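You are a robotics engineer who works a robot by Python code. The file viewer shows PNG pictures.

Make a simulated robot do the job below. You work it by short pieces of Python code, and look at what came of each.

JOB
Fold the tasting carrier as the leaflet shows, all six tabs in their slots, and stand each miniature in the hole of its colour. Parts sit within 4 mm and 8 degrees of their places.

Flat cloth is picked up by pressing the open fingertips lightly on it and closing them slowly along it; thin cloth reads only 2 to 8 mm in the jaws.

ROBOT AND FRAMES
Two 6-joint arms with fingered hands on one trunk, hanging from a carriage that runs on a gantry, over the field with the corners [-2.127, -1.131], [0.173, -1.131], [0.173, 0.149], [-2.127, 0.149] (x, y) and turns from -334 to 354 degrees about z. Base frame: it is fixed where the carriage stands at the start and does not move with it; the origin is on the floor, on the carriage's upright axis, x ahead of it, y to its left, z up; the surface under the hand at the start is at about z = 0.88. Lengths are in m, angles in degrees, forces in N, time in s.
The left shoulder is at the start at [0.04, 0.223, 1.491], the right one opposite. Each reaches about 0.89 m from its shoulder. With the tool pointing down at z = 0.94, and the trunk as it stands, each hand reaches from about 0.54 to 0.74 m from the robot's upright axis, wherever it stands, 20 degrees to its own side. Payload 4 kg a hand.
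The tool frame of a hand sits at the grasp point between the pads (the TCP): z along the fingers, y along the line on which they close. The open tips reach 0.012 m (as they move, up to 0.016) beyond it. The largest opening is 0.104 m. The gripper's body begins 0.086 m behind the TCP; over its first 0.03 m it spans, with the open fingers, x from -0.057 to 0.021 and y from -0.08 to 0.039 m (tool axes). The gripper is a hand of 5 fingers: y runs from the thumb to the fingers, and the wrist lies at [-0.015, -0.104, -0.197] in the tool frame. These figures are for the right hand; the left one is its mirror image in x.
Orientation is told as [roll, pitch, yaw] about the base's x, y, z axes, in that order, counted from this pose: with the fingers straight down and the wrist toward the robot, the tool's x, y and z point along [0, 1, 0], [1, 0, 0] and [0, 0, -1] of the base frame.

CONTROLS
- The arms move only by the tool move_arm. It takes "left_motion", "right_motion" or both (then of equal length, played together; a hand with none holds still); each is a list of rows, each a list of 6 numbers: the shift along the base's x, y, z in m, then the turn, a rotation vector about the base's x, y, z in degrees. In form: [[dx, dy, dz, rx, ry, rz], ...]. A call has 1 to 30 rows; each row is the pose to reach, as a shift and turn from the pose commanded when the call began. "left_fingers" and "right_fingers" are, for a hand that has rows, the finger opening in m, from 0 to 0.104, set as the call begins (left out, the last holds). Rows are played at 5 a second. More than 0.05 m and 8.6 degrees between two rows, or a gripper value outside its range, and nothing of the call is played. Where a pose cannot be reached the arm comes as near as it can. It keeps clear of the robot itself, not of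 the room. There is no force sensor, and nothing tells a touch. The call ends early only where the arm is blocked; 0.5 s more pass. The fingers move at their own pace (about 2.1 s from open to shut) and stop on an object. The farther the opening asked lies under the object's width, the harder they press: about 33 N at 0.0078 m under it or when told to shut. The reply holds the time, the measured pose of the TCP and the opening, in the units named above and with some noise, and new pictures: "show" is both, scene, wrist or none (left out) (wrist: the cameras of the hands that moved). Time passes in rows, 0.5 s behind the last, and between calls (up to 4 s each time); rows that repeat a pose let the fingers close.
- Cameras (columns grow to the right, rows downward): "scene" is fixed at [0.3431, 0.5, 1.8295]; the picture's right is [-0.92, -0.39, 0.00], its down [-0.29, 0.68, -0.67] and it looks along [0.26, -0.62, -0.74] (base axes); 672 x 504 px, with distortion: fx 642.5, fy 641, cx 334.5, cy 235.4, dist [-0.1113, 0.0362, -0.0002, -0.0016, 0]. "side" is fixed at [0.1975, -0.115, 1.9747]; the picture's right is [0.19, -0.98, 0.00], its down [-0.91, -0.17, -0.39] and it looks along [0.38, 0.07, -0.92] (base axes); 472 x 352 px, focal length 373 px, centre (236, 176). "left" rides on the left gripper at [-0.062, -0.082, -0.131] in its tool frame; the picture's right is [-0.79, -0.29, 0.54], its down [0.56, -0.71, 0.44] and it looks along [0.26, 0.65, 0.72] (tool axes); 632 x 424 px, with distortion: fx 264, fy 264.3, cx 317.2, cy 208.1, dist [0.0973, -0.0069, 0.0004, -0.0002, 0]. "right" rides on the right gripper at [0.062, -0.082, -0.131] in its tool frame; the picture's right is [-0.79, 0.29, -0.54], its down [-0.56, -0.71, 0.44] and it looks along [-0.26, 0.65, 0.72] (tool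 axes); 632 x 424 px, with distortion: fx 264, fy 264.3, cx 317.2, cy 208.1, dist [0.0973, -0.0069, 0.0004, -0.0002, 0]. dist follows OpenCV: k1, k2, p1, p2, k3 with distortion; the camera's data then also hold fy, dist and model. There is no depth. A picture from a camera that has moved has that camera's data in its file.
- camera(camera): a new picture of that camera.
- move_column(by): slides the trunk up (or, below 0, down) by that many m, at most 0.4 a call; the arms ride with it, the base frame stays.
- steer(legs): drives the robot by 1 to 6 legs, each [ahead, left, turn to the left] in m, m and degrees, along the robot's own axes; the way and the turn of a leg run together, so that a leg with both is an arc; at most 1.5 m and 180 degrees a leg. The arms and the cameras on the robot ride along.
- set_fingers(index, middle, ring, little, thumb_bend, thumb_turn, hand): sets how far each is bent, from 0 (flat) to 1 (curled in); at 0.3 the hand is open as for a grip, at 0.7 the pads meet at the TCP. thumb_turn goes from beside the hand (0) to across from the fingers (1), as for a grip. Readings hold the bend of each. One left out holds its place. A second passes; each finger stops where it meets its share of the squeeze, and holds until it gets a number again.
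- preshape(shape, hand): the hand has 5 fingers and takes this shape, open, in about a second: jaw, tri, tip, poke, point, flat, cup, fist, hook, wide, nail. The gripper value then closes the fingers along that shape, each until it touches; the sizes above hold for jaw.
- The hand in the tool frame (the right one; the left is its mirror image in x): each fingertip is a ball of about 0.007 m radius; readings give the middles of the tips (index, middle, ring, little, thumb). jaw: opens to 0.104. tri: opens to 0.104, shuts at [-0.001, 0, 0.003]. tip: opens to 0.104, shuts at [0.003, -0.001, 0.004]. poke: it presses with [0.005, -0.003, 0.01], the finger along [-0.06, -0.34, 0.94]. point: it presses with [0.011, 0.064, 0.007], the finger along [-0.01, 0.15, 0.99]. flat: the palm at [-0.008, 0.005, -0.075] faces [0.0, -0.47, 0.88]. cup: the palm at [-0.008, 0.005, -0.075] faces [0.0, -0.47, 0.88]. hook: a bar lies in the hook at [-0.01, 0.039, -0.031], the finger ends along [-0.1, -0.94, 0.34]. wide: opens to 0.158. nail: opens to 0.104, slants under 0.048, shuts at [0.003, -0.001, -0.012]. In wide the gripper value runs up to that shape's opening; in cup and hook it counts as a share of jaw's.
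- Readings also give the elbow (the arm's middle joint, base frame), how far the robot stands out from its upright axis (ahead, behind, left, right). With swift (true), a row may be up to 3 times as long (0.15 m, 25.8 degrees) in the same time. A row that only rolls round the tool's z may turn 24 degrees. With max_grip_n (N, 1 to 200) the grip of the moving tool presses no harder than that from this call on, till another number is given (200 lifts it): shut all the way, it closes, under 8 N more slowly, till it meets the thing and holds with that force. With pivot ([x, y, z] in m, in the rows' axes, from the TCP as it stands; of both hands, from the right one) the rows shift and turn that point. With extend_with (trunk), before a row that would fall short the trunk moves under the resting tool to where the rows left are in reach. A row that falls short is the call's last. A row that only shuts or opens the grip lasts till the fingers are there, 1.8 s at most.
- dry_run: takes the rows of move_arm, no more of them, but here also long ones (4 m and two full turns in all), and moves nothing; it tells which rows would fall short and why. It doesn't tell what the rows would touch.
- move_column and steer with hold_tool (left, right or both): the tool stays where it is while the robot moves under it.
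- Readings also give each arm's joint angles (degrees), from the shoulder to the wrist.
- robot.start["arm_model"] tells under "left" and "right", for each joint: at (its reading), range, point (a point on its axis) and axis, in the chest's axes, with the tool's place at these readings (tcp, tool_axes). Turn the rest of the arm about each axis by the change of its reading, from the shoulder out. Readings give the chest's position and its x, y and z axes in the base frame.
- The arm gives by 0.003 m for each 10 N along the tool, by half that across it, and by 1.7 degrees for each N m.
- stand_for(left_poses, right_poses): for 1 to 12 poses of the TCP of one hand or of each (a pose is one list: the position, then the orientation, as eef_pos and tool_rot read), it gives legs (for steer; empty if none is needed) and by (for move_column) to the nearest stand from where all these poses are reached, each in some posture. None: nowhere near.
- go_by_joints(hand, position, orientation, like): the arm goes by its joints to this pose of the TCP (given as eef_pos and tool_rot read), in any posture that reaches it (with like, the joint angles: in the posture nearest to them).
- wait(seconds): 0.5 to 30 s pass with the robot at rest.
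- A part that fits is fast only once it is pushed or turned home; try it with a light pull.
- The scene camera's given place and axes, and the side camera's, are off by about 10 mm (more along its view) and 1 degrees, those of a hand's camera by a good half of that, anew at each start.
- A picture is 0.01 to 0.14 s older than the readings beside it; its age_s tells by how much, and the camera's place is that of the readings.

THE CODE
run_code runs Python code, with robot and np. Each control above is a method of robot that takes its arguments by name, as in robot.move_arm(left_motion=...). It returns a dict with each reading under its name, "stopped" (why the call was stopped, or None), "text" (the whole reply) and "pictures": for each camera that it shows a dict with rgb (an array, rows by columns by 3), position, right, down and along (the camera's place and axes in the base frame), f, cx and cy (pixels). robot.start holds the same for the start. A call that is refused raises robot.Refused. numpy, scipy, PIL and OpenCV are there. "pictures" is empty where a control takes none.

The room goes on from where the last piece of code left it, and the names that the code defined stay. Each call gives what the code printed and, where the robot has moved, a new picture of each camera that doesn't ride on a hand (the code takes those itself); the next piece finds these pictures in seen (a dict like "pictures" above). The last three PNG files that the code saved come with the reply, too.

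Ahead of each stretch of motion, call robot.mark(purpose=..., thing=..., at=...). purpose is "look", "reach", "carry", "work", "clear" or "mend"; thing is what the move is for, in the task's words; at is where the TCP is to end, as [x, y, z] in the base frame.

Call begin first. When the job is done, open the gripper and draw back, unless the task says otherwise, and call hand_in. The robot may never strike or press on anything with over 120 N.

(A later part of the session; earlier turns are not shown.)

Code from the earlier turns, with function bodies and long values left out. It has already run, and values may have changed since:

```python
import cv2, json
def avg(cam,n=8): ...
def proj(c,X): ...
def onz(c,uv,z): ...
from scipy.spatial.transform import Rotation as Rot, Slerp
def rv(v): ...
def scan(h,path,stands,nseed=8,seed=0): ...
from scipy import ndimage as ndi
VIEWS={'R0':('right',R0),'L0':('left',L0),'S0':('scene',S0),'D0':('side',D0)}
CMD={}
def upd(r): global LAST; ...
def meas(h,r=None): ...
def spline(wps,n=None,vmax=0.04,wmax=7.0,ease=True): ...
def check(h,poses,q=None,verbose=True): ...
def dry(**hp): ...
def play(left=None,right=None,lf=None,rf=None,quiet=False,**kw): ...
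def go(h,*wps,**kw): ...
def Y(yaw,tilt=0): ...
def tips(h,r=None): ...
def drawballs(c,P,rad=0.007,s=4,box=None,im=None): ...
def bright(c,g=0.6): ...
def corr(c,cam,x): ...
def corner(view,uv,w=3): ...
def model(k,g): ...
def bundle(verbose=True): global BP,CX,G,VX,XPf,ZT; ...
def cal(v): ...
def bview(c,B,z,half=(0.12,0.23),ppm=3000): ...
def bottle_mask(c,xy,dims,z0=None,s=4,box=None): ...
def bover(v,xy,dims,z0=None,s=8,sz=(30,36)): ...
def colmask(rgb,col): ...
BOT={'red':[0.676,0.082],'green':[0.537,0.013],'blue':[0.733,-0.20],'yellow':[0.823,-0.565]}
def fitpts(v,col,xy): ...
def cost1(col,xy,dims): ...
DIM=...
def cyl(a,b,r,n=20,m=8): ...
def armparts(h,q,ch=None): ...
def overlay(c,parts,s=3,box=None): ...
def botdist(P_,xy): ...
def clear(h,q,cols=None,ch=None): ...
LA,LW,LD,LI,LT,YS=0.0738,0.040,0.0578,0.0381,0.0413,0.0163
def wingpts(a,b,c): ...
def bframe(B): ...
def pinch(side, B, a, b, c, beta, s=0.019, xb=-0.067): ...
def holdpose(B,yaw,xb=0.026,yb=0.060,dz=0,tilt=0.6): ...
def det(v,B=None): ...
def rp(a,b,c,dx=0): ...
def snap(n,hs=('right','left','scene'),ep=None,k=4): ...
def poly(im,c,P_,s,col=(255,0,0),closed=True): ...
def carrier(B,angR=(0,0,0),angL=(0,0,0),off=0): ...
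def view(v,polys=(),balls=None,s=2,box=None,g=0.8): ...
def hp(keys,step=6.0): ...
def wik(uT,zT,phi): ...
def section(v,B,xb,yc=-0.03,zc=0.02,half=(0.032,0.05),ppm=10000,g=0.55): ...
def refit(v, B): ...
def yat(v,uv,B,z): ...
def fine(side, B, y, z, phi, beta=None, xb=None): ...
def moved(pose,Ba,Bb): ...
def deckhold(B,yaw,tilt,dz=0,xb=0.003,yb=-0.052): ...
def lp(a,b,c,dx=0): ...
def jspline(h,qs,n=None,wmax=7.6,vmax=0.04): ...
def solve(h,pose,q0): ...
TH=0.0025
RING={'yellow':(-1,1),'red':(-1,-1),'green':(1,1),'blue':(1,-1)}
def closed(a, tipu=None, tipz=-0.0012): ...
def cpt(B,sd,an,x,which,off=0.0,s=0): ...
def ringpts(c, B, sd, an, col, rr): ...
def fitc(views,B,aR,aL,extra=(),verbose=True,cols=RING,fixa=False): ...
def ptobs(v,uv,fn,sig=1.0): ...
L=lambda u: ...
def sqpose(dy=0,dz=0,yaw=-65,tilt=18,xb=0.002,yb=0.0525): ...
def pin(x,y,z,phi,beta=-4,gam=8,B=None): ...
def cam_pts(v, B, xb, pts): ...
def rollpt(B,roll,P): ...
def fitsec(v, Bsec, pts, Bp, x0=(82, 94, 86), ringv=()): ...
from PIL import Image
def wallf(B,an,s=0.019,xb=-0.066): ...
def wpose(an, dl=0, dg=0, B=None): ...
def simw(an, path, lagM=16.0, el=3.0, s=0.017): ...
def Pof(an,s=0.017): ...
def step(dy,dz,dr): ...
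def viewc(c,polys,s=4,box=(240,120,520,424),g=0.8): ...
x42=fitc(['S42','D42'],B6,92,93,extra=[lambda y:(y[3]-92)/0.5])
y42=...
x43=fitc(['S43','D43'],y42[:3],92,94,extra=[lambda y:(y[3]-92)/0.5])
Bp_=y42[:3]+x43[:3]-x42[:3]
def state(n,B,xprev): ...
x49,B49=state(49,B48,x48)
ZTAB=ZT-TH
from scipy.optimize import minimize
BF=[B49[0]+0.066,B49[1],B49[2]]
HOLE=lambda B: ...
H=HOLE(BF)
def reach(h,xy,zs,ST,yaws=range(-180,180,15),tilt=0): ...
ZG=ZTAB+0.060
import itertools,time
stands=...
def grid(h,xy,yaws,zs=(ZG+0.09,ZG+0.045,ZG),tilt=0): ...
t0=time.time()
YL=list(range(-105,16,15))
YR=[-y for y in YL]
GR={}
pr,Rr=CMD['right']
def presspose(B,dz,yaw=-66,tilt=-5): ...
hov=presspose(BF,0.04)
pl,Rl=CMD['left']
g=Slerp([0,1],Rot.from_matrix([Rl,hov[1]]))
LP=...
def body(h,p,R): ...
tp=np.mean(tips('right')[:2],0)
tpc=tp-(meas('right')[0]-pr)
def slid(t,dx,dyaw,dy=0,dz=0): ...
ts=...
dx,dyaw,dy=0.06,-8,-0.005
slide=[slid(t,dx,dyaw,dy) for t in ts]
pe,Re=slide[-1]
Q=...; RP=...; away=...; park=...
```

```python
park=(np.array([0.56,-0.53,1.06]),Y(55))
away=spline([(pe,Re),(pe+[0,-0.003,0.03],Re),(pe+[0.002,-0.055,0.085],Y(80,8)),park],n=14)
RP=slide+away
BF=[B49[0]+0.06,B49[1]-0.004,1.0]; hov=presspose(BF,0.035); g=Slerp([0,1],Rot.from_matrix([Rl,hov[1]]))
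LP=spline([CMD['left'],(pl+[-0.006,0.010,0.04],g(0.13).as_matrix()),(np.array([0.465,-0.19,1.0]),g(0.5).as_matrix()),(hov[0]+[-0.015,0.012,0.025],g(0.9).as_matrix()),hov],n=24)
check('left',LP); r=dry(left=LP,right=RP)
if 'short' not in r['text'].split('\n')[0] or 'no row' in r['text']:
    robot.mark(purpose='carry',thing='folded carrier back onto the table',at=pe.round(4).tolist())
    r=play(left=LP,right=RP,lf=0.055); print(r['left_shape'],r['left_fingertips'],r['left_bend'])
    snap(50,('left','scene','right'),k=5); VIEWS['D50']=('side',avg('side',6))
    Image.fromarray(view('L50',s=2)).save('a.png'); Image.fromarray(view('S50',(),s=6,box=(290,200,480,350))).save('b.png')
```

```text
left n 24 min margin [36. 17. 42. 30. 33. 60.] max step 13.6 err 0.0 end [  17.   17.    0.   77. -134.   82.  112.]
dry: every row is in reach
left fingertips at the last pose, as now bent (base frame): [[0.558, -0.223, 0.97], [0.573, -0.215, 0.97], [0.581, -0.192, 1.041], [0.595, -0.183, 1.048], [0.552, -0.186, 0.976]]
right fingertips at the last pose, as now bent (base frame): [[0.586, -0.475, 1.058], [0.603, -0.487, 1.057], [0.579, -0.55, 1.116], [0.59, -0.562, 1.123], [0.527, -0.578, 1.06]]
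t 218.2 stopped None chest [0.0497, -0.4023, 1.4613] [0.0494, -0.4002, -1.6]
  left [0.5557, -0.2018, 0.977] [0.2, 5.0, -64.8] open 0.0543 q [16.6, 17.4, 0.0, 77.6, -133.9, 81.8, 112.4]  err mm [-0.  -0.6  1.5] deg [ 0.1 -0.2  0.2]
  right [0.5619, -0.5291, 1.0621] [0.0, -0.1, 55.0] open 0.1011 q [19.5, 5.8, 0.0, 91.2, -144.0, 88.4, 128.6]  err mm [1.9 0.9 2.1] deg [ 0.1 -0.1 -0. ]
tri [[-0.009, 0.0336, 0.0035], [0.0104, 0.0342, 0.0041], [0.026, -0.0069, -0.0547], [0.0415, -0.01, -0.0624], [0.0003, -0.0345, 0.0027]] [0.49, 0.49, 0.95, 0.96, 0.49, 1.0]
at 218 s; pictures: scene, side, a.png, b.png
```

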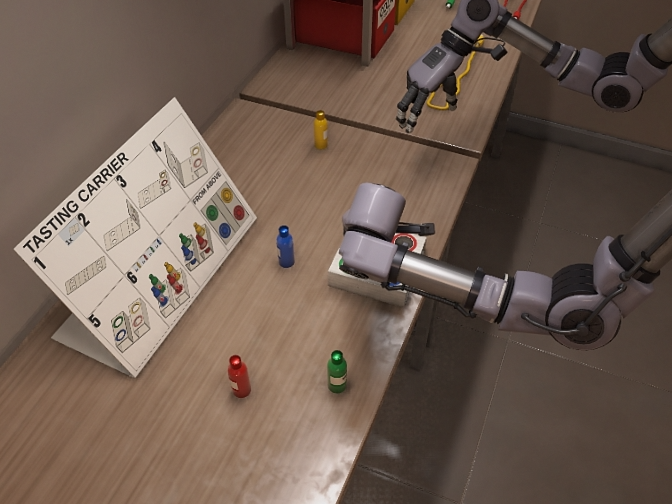

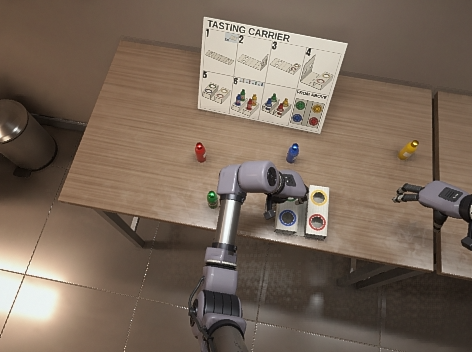

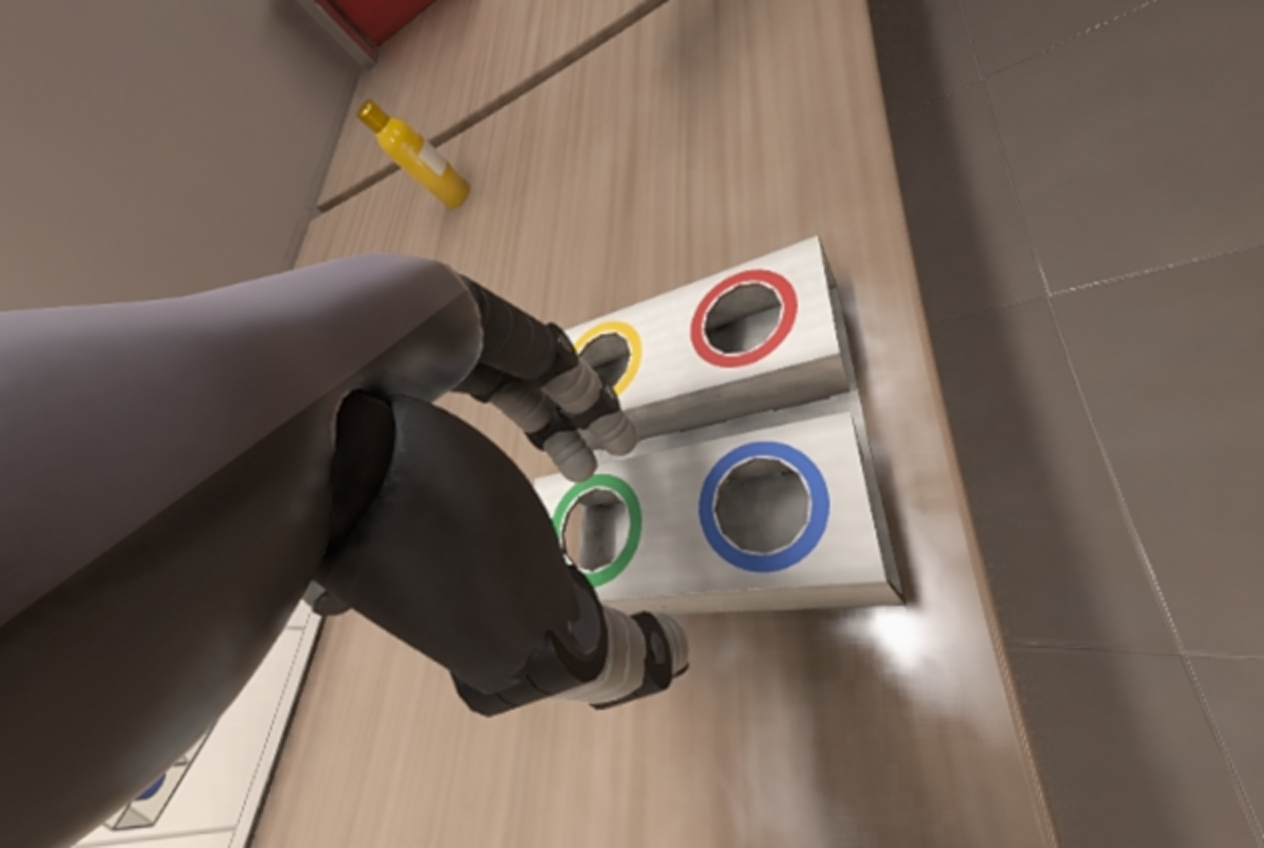

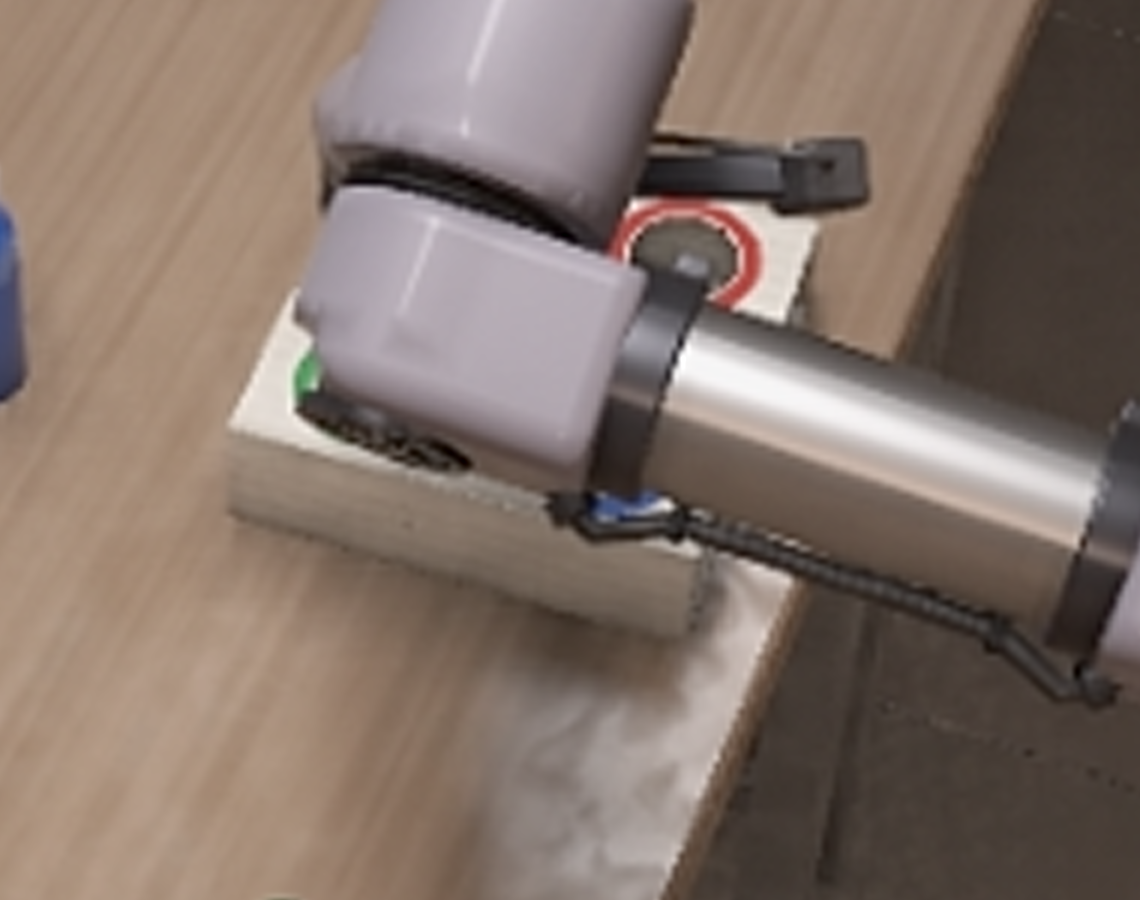

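```python
xL=fitc(['L50'],[0.568,-0.253,0],93,93.5,extra=[lambda y:(y[3]-93)/0.5])
xD=fitc(['D50'],[0.568,-0.253,0],93,93.5,extra=[lambda y:(y[3]-93)/0.5])
Image.fromarray(view('L50',carrier(xL[:3],closed(xL[3]),closed(xL[4])),s=4,box=(240,100,480,340))).save('a.png')
Image.fromarray(view('L50',(),s=8,box=(300,140,460,290),g=0.7)).save('b.png')
Image.fromarray(view('R50',carrier(xL[:3],closed(xL[3]),closed(xL[4])),s=2)).save('c.png')
```

```text
L50 yellow 27 centre [ 0.6083 -0.3043] res mm [-0.1  0.1]
   L50 red 48 centre [ 0.5324 -0.3075] res mm [-0.1 -0.1]
   L50 green 30 centre [ 0.6053 -0.2187] res mm [0.3 0.1]
   L50 blue 48 centre [ 0.5292 -0.2219] res mm [-0. -0.]
fit [ 0.5688 -0.2631  2.2501 92.9995 93.0481  0.0248] R [93.  86.9 93.4] L [93.  86.9 93.5]
   D50 yellow 12 centre [ 0.6074 -0.3033] res mm [-0.3 -0. ]
   D50 red 42 centre [ 0.5318 -0.3064] res mm [-0.  -0.1]
   D50 green 9 centre [ 0.6036 -0.2177] res mm [-0.7  0. ]
   D50 blue 46 centre [ 0.5285 -0.2208] res mm [ 0.  -0.1]
fit [ 0.5681 -0.262   2.2621 92.9963 92.9273  0.0245] R [93.  86.9 93.4] L [92.9 87.  93.3]
at 218 s; pictures: a.png, b.png, c.png
```

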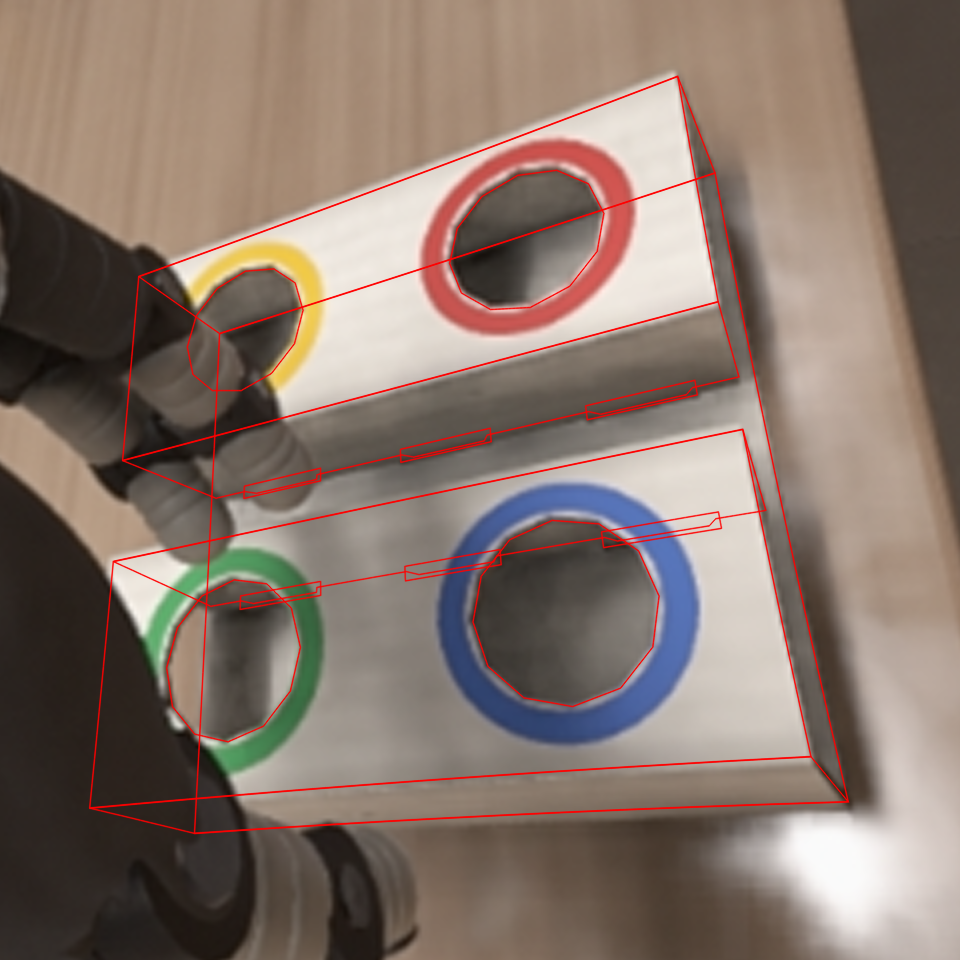

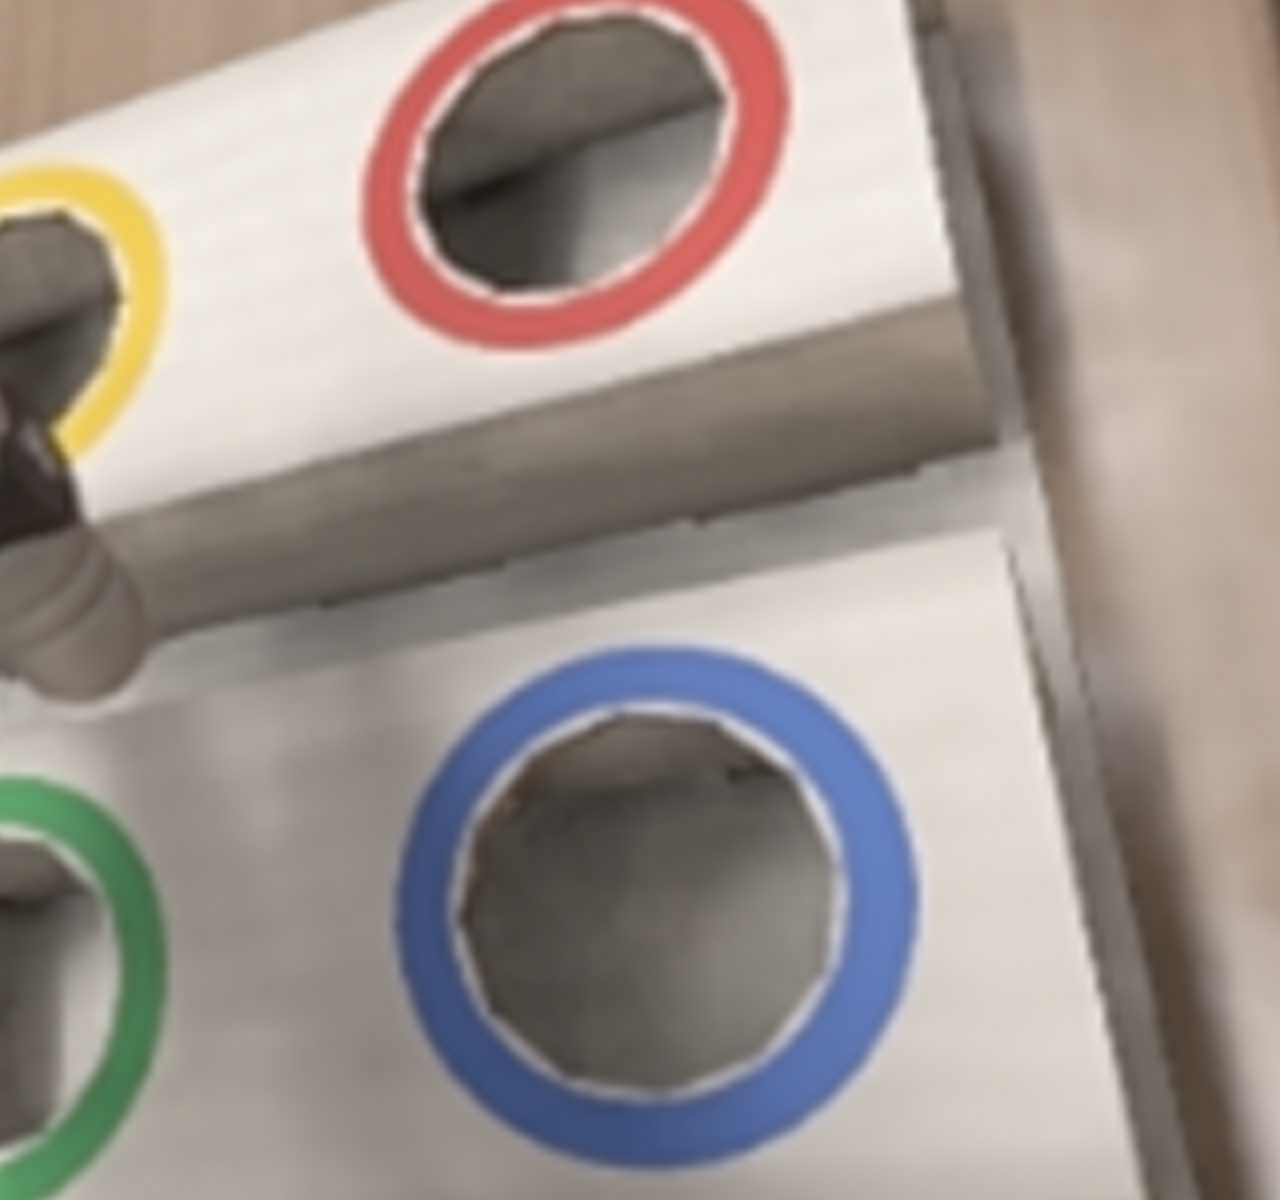

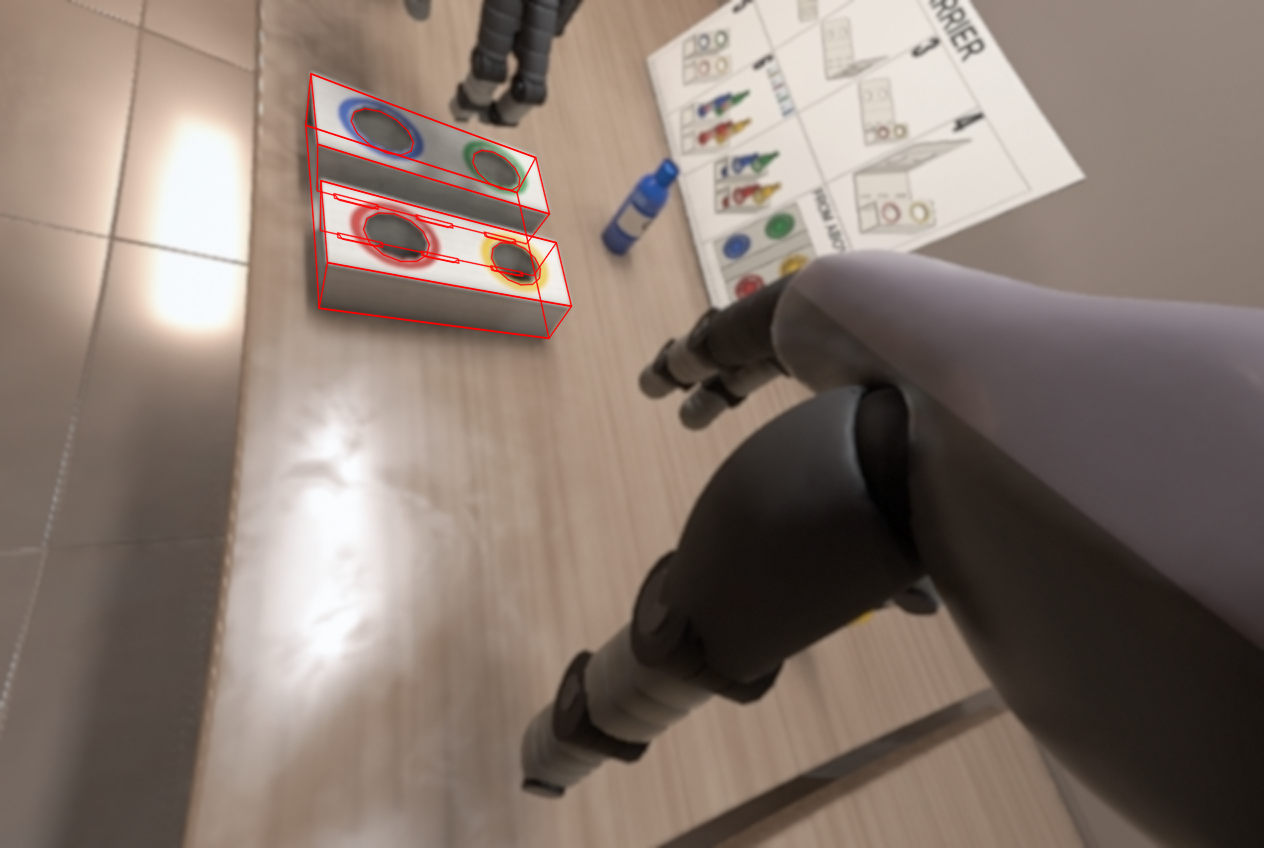

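```python
BC=list(xL[:3]); ZG=ZTAB+0.061
def presspose(B,dz,yaw=-66,tilt=-5):
    o,Rb=bframe(B); R=Y(yaw+B[2],tilt); return o+Rb@np.array([0.0,0.0215,LW+TH/2+0.008+dz])-R@np.array([0.0005,0.034,0.004]),R
PP=go('left',presspose(BC,0.012),presspose(BC,0.002),n=5,ease=False)[:5]
PP=spline([CMD['left'],presspose(BC,0.016),presspose(BC,0.003)],n=5,ease=True)+[presspose(BC,-0.0015),presspose(BC,-0.004),presspose(BC,-0.0045)]
GO=np.array([0.001,0.001,0])
def bpose(xy,z,yaw,off=GO):
    R=Y(yaw); return np.r_[xy[:2],z]-R@np.array([off[0],off[1],0]),R
hg=bpose(BOT['green'],ZG+0.065,-50)
TP=spline([PP[-1],presspose(BC,0.03),(np.array([0.55,-0.11,1.012]),Y(-57,-2)),hg],n=10)
Q=check('left',PP+TP); print([clear('left',q)[0] for q in Q[::4]])
robot.mark(purpose='work',thing='left tabs into their slots',at=PP[-1][0].round(4).tolist())
r=play(left=PP); print(r['left_bend'],r['left_fingertips'])
snap(51,('left','right'),k=5)
robot.mark(purpose='reach',thing='green miniature',at=bpose(BOT['green'],ZG,-50)[0].round(4).tolist())
r=play(left=TP)
snap(52,('left','scene','right'),k=5); VIEWS['D52']=('side',avg('side',6))
Image.fromarray(np.vstack([view(v,(),s=8,box=(145,25,295,135),g=0.6) for v in ('R50','R52')])).save('a.png')
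Image.fromarray(view('L51',(),s=3,box=(200,60,560,400),g=0.7)).save('b.png')
Image.fromarray(view('L52',(),s=2)).save('c.png')
```

```text
left n 18 min margin [76. 27. 63. 28. 34. 54.] max step 4.9 err 0.0 end [  10.   43.    0.   68. -102.   69.  108.]
[(130, 'j6', 'green'), (107, 'j6', 'green'), (111, 'j6', 'green'), (152, 'j7', 'green'), (153, 'j7', 'green')]
t 220.1 stopped None chest [0.0497, -0.4023, 1.4614] [0.0493, -0.4002, -1.6]
  left [0.5546, -0.2114, 0.9371] [0.1, 4.5, -64.0] open 0.0549 q [15.6, 15.1, 0.0, 71.9, -134.9, 76.0, 108.9]  err mm [1.9 0.4 4.1] deg [-0.4 -0.3 -0.3]
  right [0.5619, -0.5293, 1.0619] [0.0, -0.1, 55.0] open 0.1011 q [19.5, 5.8, 0.0, 91.1, -144.0, 88.4, 128.6]  err mm [1.9 0.7 1.9] deg [ 0.1 -0.1 -0. ]
[0.49, 0.49, 0.95, 0.96, 0.49, 1.0] [[-0.009, 0.0336, 0.0035], [0.0104, 0.0342, 0.0041], [0.026, -0.0069, -0.0547], [0.0415, -0.01, -0.0624], [0.0003, -0.0345, 0.0027]]
t 222.6 stopped None chest [0.0497, -0.4024, 1.4613] [0.0494, -0.4002, -1.6]
  left [0.5398, 0.0023, 1.0102] [0.1, 0.0, -49.9] open 0.0549 q [9.9, 43.7, 0.0, 69.0, -102.2, 69.3, 109.2]  err mm [-1.9 -2.9  4.1] deg [ 0.1 -0.1  0.1]
  right [0.5619, -0.5294, 1.062] [0.0, -0.1, 55.0] open 0.1011 q [19.5, 5.8, 0.0, 91.1, -144.0, 88.4, 128.6]  err mm [1.9 0.6 2. ] deg [ 0.1 -0.1 -0. ]
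at 223 s; pictures: scene, side, a.png, b.png, c.png
```

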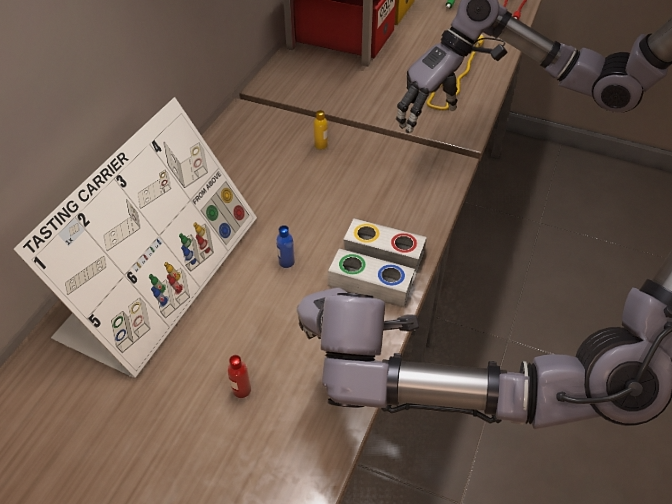

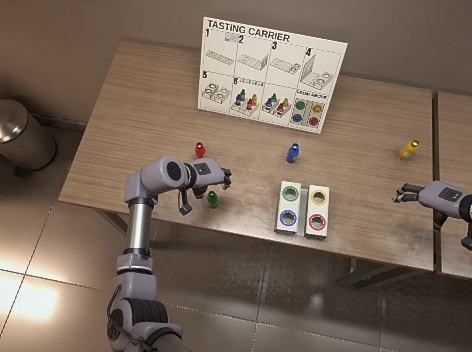

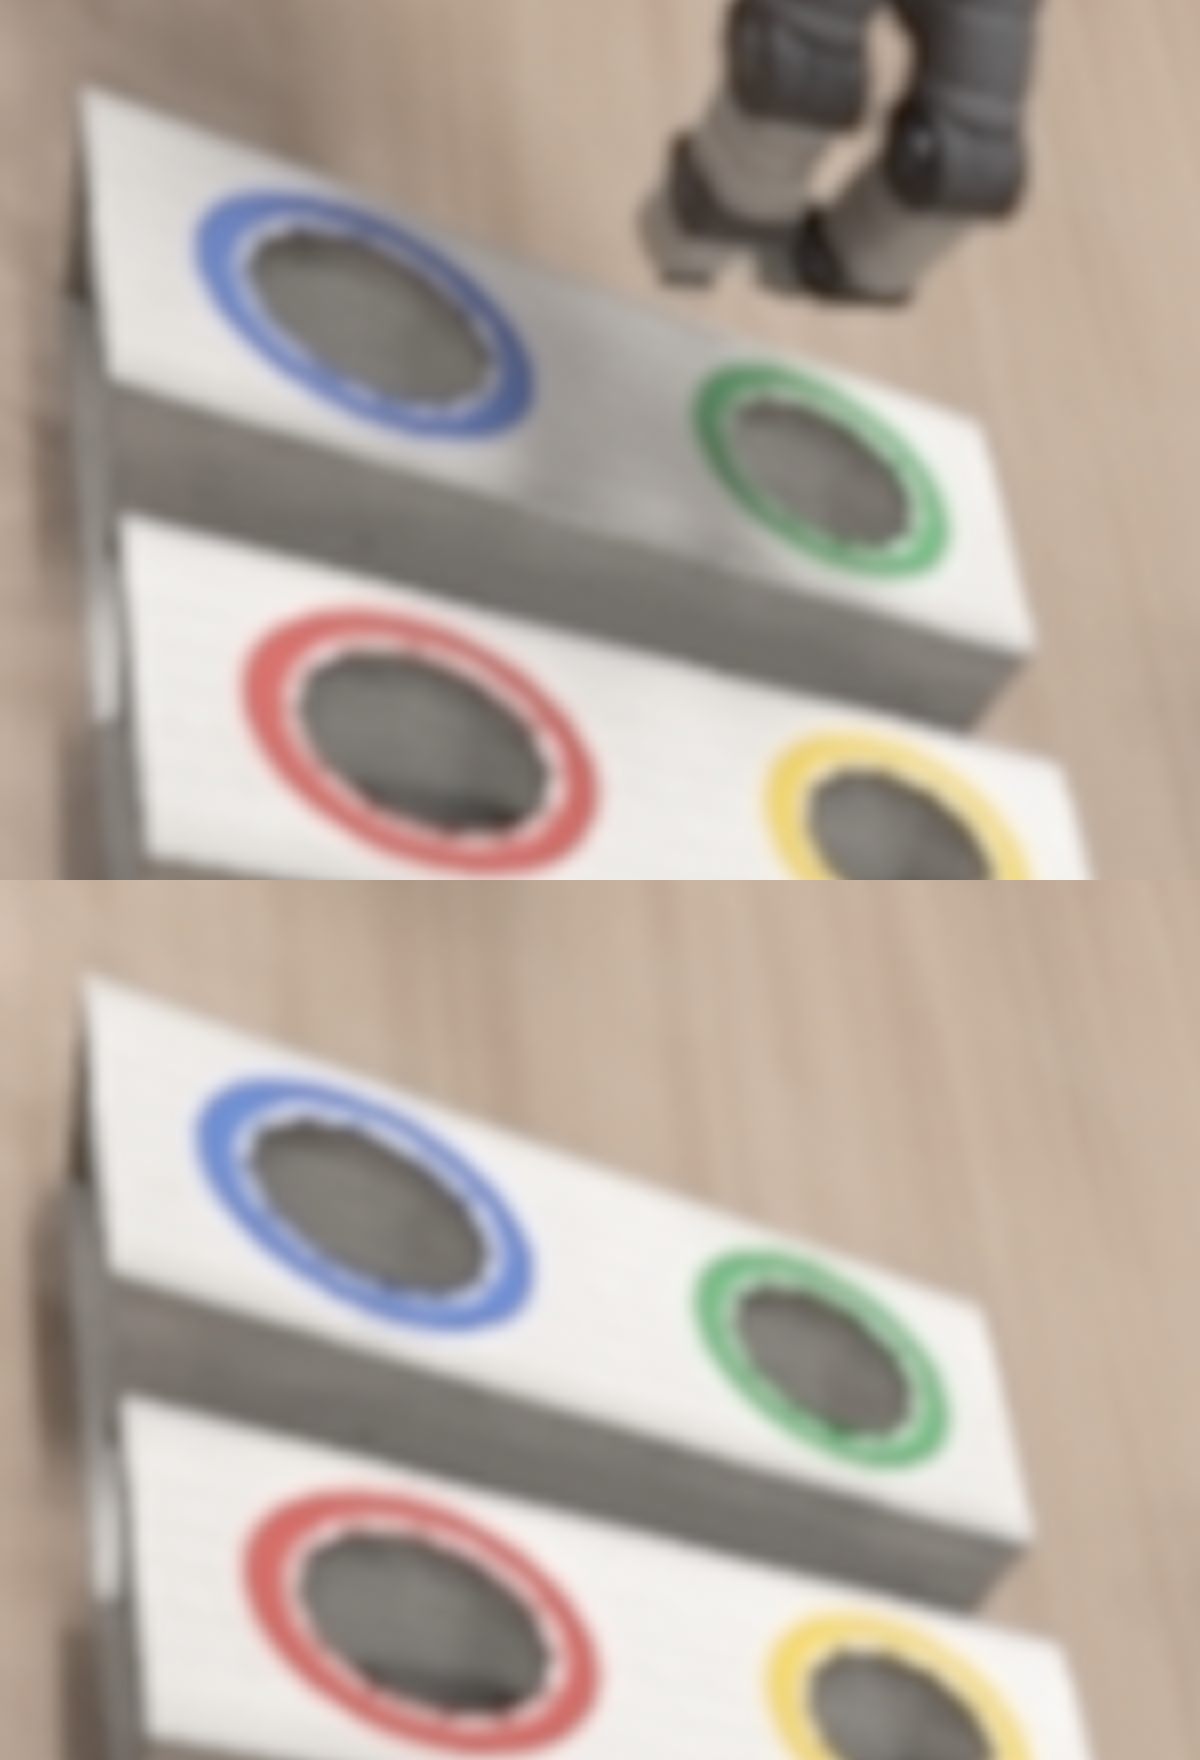

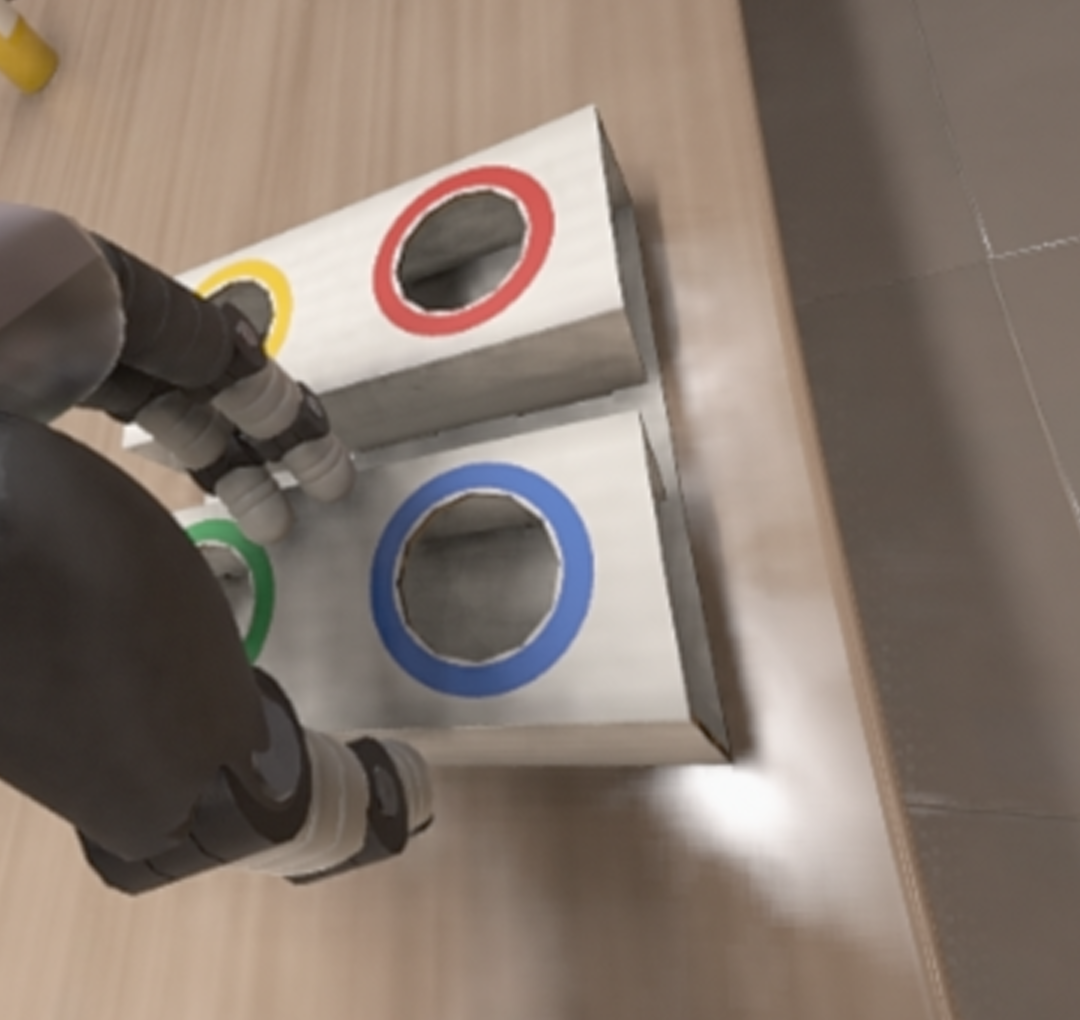

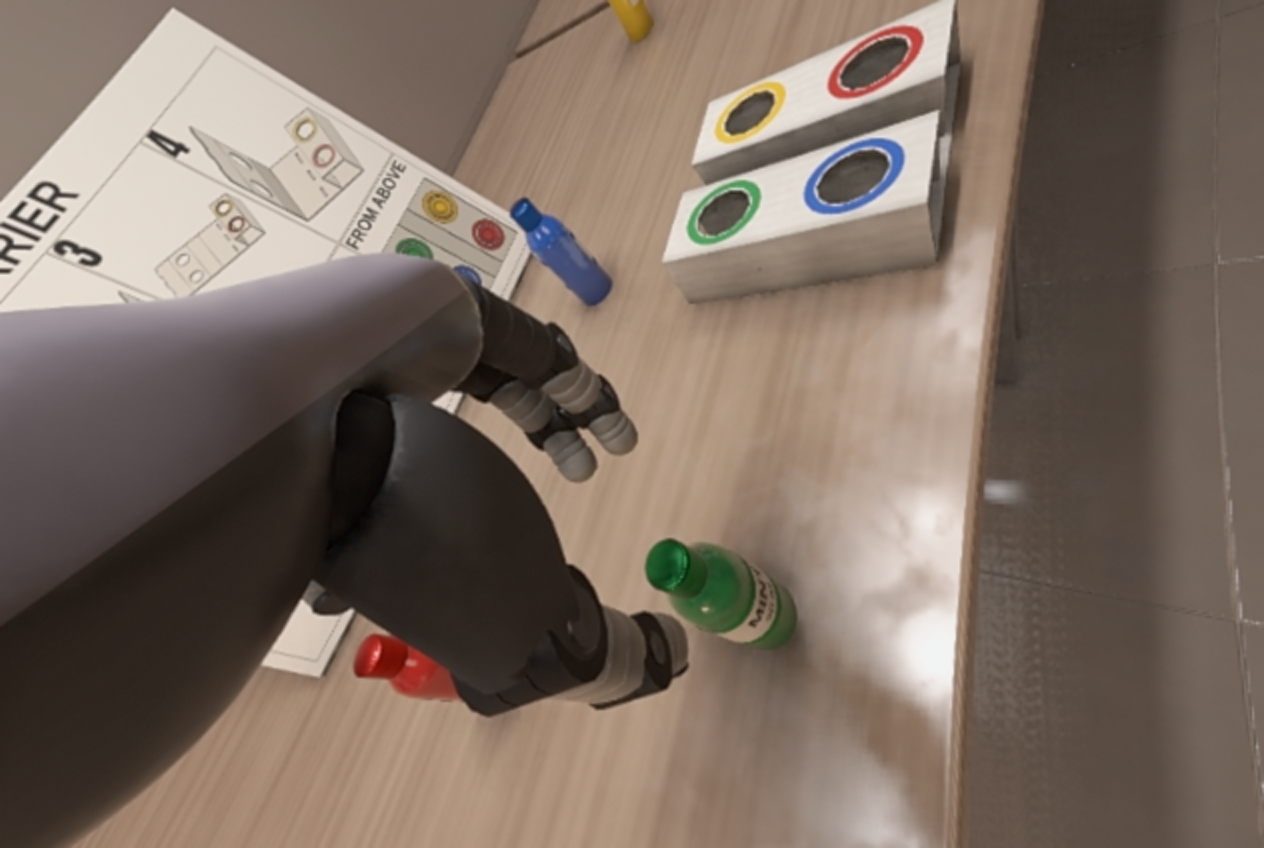

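```python
def fitbot(v,col,xy,z0=None,dims=None,h=70,show=True,mask=None):
    c=cal(v); dims=DIM if dims is None else dims; zz=ZTAB if z0 is None else z0
    u=proj(c,[xy[0],xy[1],zz+0.05])[0].astype(int); box=(max(u[0]-h,0),max(u[1]-h,0),min(u[0]+h,c['rgb'].shape[1]),min(u[1]+h,c['rgb'].shape[0]))
    f=cv2.resize(colmask(c['rgb'][box[1]:box[3],box[0]:box[2]],col).astype(np.float32),None,fx=4,fy=4,interpolation=cv2.INTER_LINEAR)>0.5
    def rend(x):
        im=np.zeros(f.shape,np.uint8)
        for p in bottle_mask(c,x,dims,zz,4,box): cv2.fillConvexPoly(im,((p-.5)*16).astype(np.int32),255,cv2.LINE_AA,4)
        return im/255.
    f&=ndi.binary_dilation(rend(xy)>0.5,iterations=40)
    def cost(x): a=rend(xy+x/1000); return ((1-a)*f).sum()+0.35*(a*(1-f)).sum()
    s=minimize(cost,[0,0],method='Nelder-Mead',options=dict(initial_simplex=[[0,0],[2,0],[0,2]],xatol=0.03,fatol=1)); r=xy+s.x/1000
    return r,bover(c,r,dims,zz,s=6,sz=(h,h))
g1,im1=fitbot('L52','green',BOT['green']); g2,im2=fitbot('D52','green',BOT['green'],h=20); b1,im3=fitbot('L52','blue',BOT['blue'])
print(g1,g2,BOT['green'],b1,BOT['blue'])
Image.fromarray(np.hstack([im1,im3])).save('a.png')
for v in ('L52','D52','S52','R52'): print(v,fitc([v],BC,93,93,extra=[lambda y:(y[3]-93)/0.5],verbose=False))
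r=upd(robot.wait(seconds=0.5)) if False else None
print(VIEWS['L52'][1]['position'],meas('left')[0]+meas('left')[1]@np.array([-0.062,-0.082,-0.131]),CMD['left'][0]+CMD['left'][1]@np.array([-0.062,-0.082,-0.131]))
print(CX['left'])
```

```text
[0.5441 0.0059] [0.5408 0.0055] [0.5431 0.0051] [ 0.7414 -0.2105] [ 0.7378 -0.2086]
L52 [ 0.5694 -0.2631  2.3017 93.0019 93.5533  0.0247]
D52 [ 0.568  -0.262   2.4014 93.0112 94.2676  0.0245]
S52 [ 0.5683 -0.2615  2.2843 93.0117 94.2612  0.0247]
R52 [ 0.5684 -0.2639  2.1923 93.0115 94.5583  0.0242]
[0.4412 0.026  1.14  ] [0.4394 0.0249 1.1411] [0.4415 0.0282 1.1371]
[ 0.0019 -0.0009 -0.0007  0.0061  0.5693 -0.486 ]
at 223 s; pictures: a.png
```

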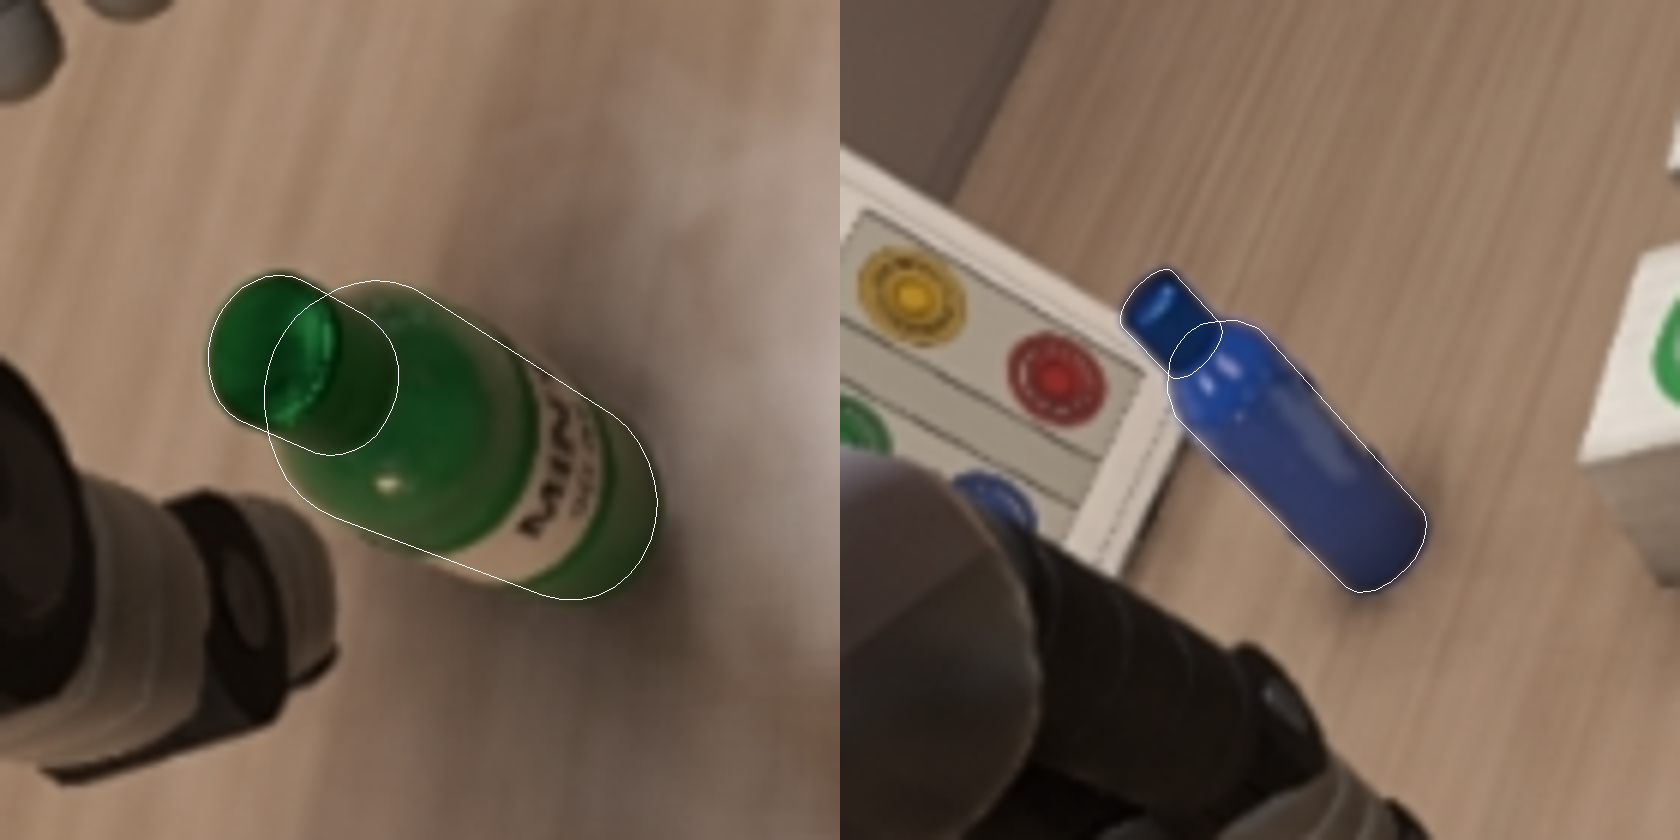

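```python
def edgefit(v,B,kind,c0,rng,sgn,ppm=10000):
    # straight edge in the end section; kind 'v': y=f(z), 'h': z=f(y); sgn: sign of the brightness step
    o,Rb=bframe(B); c=cal(v); t=np.linspace(rng[0],rng[1],40); s=np.linspace(-3,3,121); out=[]
    for ti in t:
        ci=c0[0]+(c0[1]-c0[0])*(ti-rng[0])/(rng[1]-rng[0]); yz=np.c_[ci+s,np.full(121,ti)] if kind=='v' else np.c_[np.full(121,ti),ci+s]
        uv=proj(c,o+np.c_[np.full(121,-0.075),yz/1000]@Rb.T); g=ndi.map_coordinates(c['rgb'][...,2],uv[:,::-1].T,order=3)
        d=np.gradient(ndi.gaussian_filter1d(g,3))*sgn; k=d.argmax(); w=np.clip(d-0.5*d[k],0,None); out.append(ci+(w*s).sum()/w.sum())
    return np.polyfit(t,out,1)
for v,B,AL,BL,AR,BR,z0 in (('L43',Bp_,73.6,70.2,-73.9,-72.3,0.2),('L49',B49,73.7,71.3,-74.3,-72.2,0.8)):
    if v=='L43': B=y42[:3]+x43[:3]-x42[:3]
    li=lambda a,b,z:a+(b-a)*z/40
    hb=edgefit(v,B,'h',(z0+1,z0+1),(25,68),1); hb2=edgefit(v,B,'h',(z0-1,z0-1),(-68,68),-1)
    lo=edgefit(v,B,'v',(li(AL,BL,5)+1,li(AL,BL,36)+1),(5,36),1); li_=edgefit(v,B,'v',(li(AL,BL,5)-1,li(AL,BL,30)-1),(5,30),-1)
    print(v,'base slope',np.degrees([hb[0],hb2[0]]).round(2),'left lean mm',(-40*(np.array([lo[0],li_[0]])+hb2[0])).round(2))
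    if v=='L49':
        ro=edgefit(v,B,'v',(li(AR,BR,12)-1,li(AR,BR,37)-1),(12,37),-1); print(' right lean mm',40*(ro[0]+hb2[0]))
def spacing(v,B):
    c=cal(v); out={}
    for col in RING:
        uv=ringpts(c,B,RING[col][0],closed(93.5),col,0.0246); X=np.array([onz(c,u,ZT+0.040) for u in uv]).reshape(-1,3)
        cc=np.linalg.lstsq(np.c_[2*X[:,0],2*X[:,1],np.ones(len(X))],X[:,0]**2+X[:,1]**2,rcond=None)[0]; out[col]=cc[:2]
    return [round(np.linalg.norm(out[a]-out[b])*1000,2) for a,b in (('blue','red'),('green','yellow'),('blue','green'),('red','yellow'))]
for v,B in (('S43',x43),('D43',x43),('S49',x49),('D49',x49),('S52',xD),('D52',xD),('D50',xD),('R50',xL),('R52',xL)):
    try: print(v,spacing(v,B[:3]))
    except Exception as e: print(v,e)
```

```text
L43 base slope [-0.03  0.16] left lean mm [3.55 1.88]
L49 base slope [-0.1   0.24] left lean mm [2.47 1.23]
 right lean mm 2.017342176851738
S43 [np.float64(84.53), np.float64(84.59), np.float64(75.77), np.float64(75.78)]
D43 [np.float64(84.21), np.float64(84.56), np.float64(75.85), np.float64(75.97)]
S49 [np.float64(85.2), np.float64(85.25), np.float64(75.68), np.float64(75.9)]
D49 [np.float64(85.6), np.float64(84.98), np.float64(75.89), np.float64(75.83)]
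S52 [np.float64(84.75), np.float64(84.73), np.float64(75.85), np.float64(75.73)]
D52 [np.float64(84.61), np.float64(84.83), np.float64(75.75), np.float64(75.82)]
D50 [np.float64(85.63), np.float64(86.22), np.float64(76.35), np.float64(75.77)]
R50 [np.float64(86.37), np.float64(85.98), np.float64(75.41), np.float64(75.5)]
R52 [np.float64(84.47), np.float64(84.62), np.float64(75.64), np.float64(75.54)]
at 223 s; pictures: none, as the robot has not moved
```

```python
BC=[0.5688,-0.2628,2.3]; o,Rb=bframe(BC)
def diag(dz=0,dy=0,xb=-0.015,tilt=22,yaw=-88):
    R=Y(yaw+BC[2],tilt); mid=o+Rb@np.array([xb,0.0430+dy,0.0272+dz]); return mid-R@np.array([0.0005,0,0.0033]),R
p,R=diag(); print([(Rb.T@(p+R@np.array(t)-o)*1000).round(1) for t in ([-0.0095,0.046,0.0035],[0.0105,0.046,0.004],[0,-0.046,0.0025],[0,0.041,0.004],[0,-0.041,0.0025])])
DP=spline([CMD['left'],(np.array([0.548,-0.10,1.016]),Y(-66,8)),diag(0.06,0.012,tilt=19,yaw=-84),diag(0.022)],n=14)
Q=check('left',DP+[diag(0.01),diag()]); print([clear('left',q)[0] for q in Q[::2]],clear('left',Q[-1])); dry(left=DP+[diag(0.01),diag()])
```

```text
[array([-23.5,  -0. ,  44.2]), array([-3.5,  0.5, 43.8]), array([-17. ,  85.9,  10.7]), array([-14.2,   4.7,  41.9]), array([-16.8,  81.3,  12.6])]
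left n 16 min margin [76. 31. 33. 59. 30. 64.] max step 6.7 err 0.0 end [  26.   16.    0.   35. -105.   83.   62.]
[(155, 'j7', 'green'), (146, 'j7', 'green'), (136, 'j7', 'green'), (121, 'j6', 'green'), (90, 'j6', 'green'), (56, 'j6', 'green'), (17, 'j6', 'green'), (0, 'j6', 'green')] [(0, 'j6', 'green'), (32, 'fore', 'green'), (52, 'j7', 'green')]
dry: every row is in reach
left fingertips at the last pose, as now bent (base frame): [[0.545, -0.254, 0.921], [0.564, -0.252, 0.921], [0.576, -0.191, 0.961], [0.591, -0.184, 0.966], [0.549, -0.189, 0.896]]
at 223 s; pictures: scene, side
```

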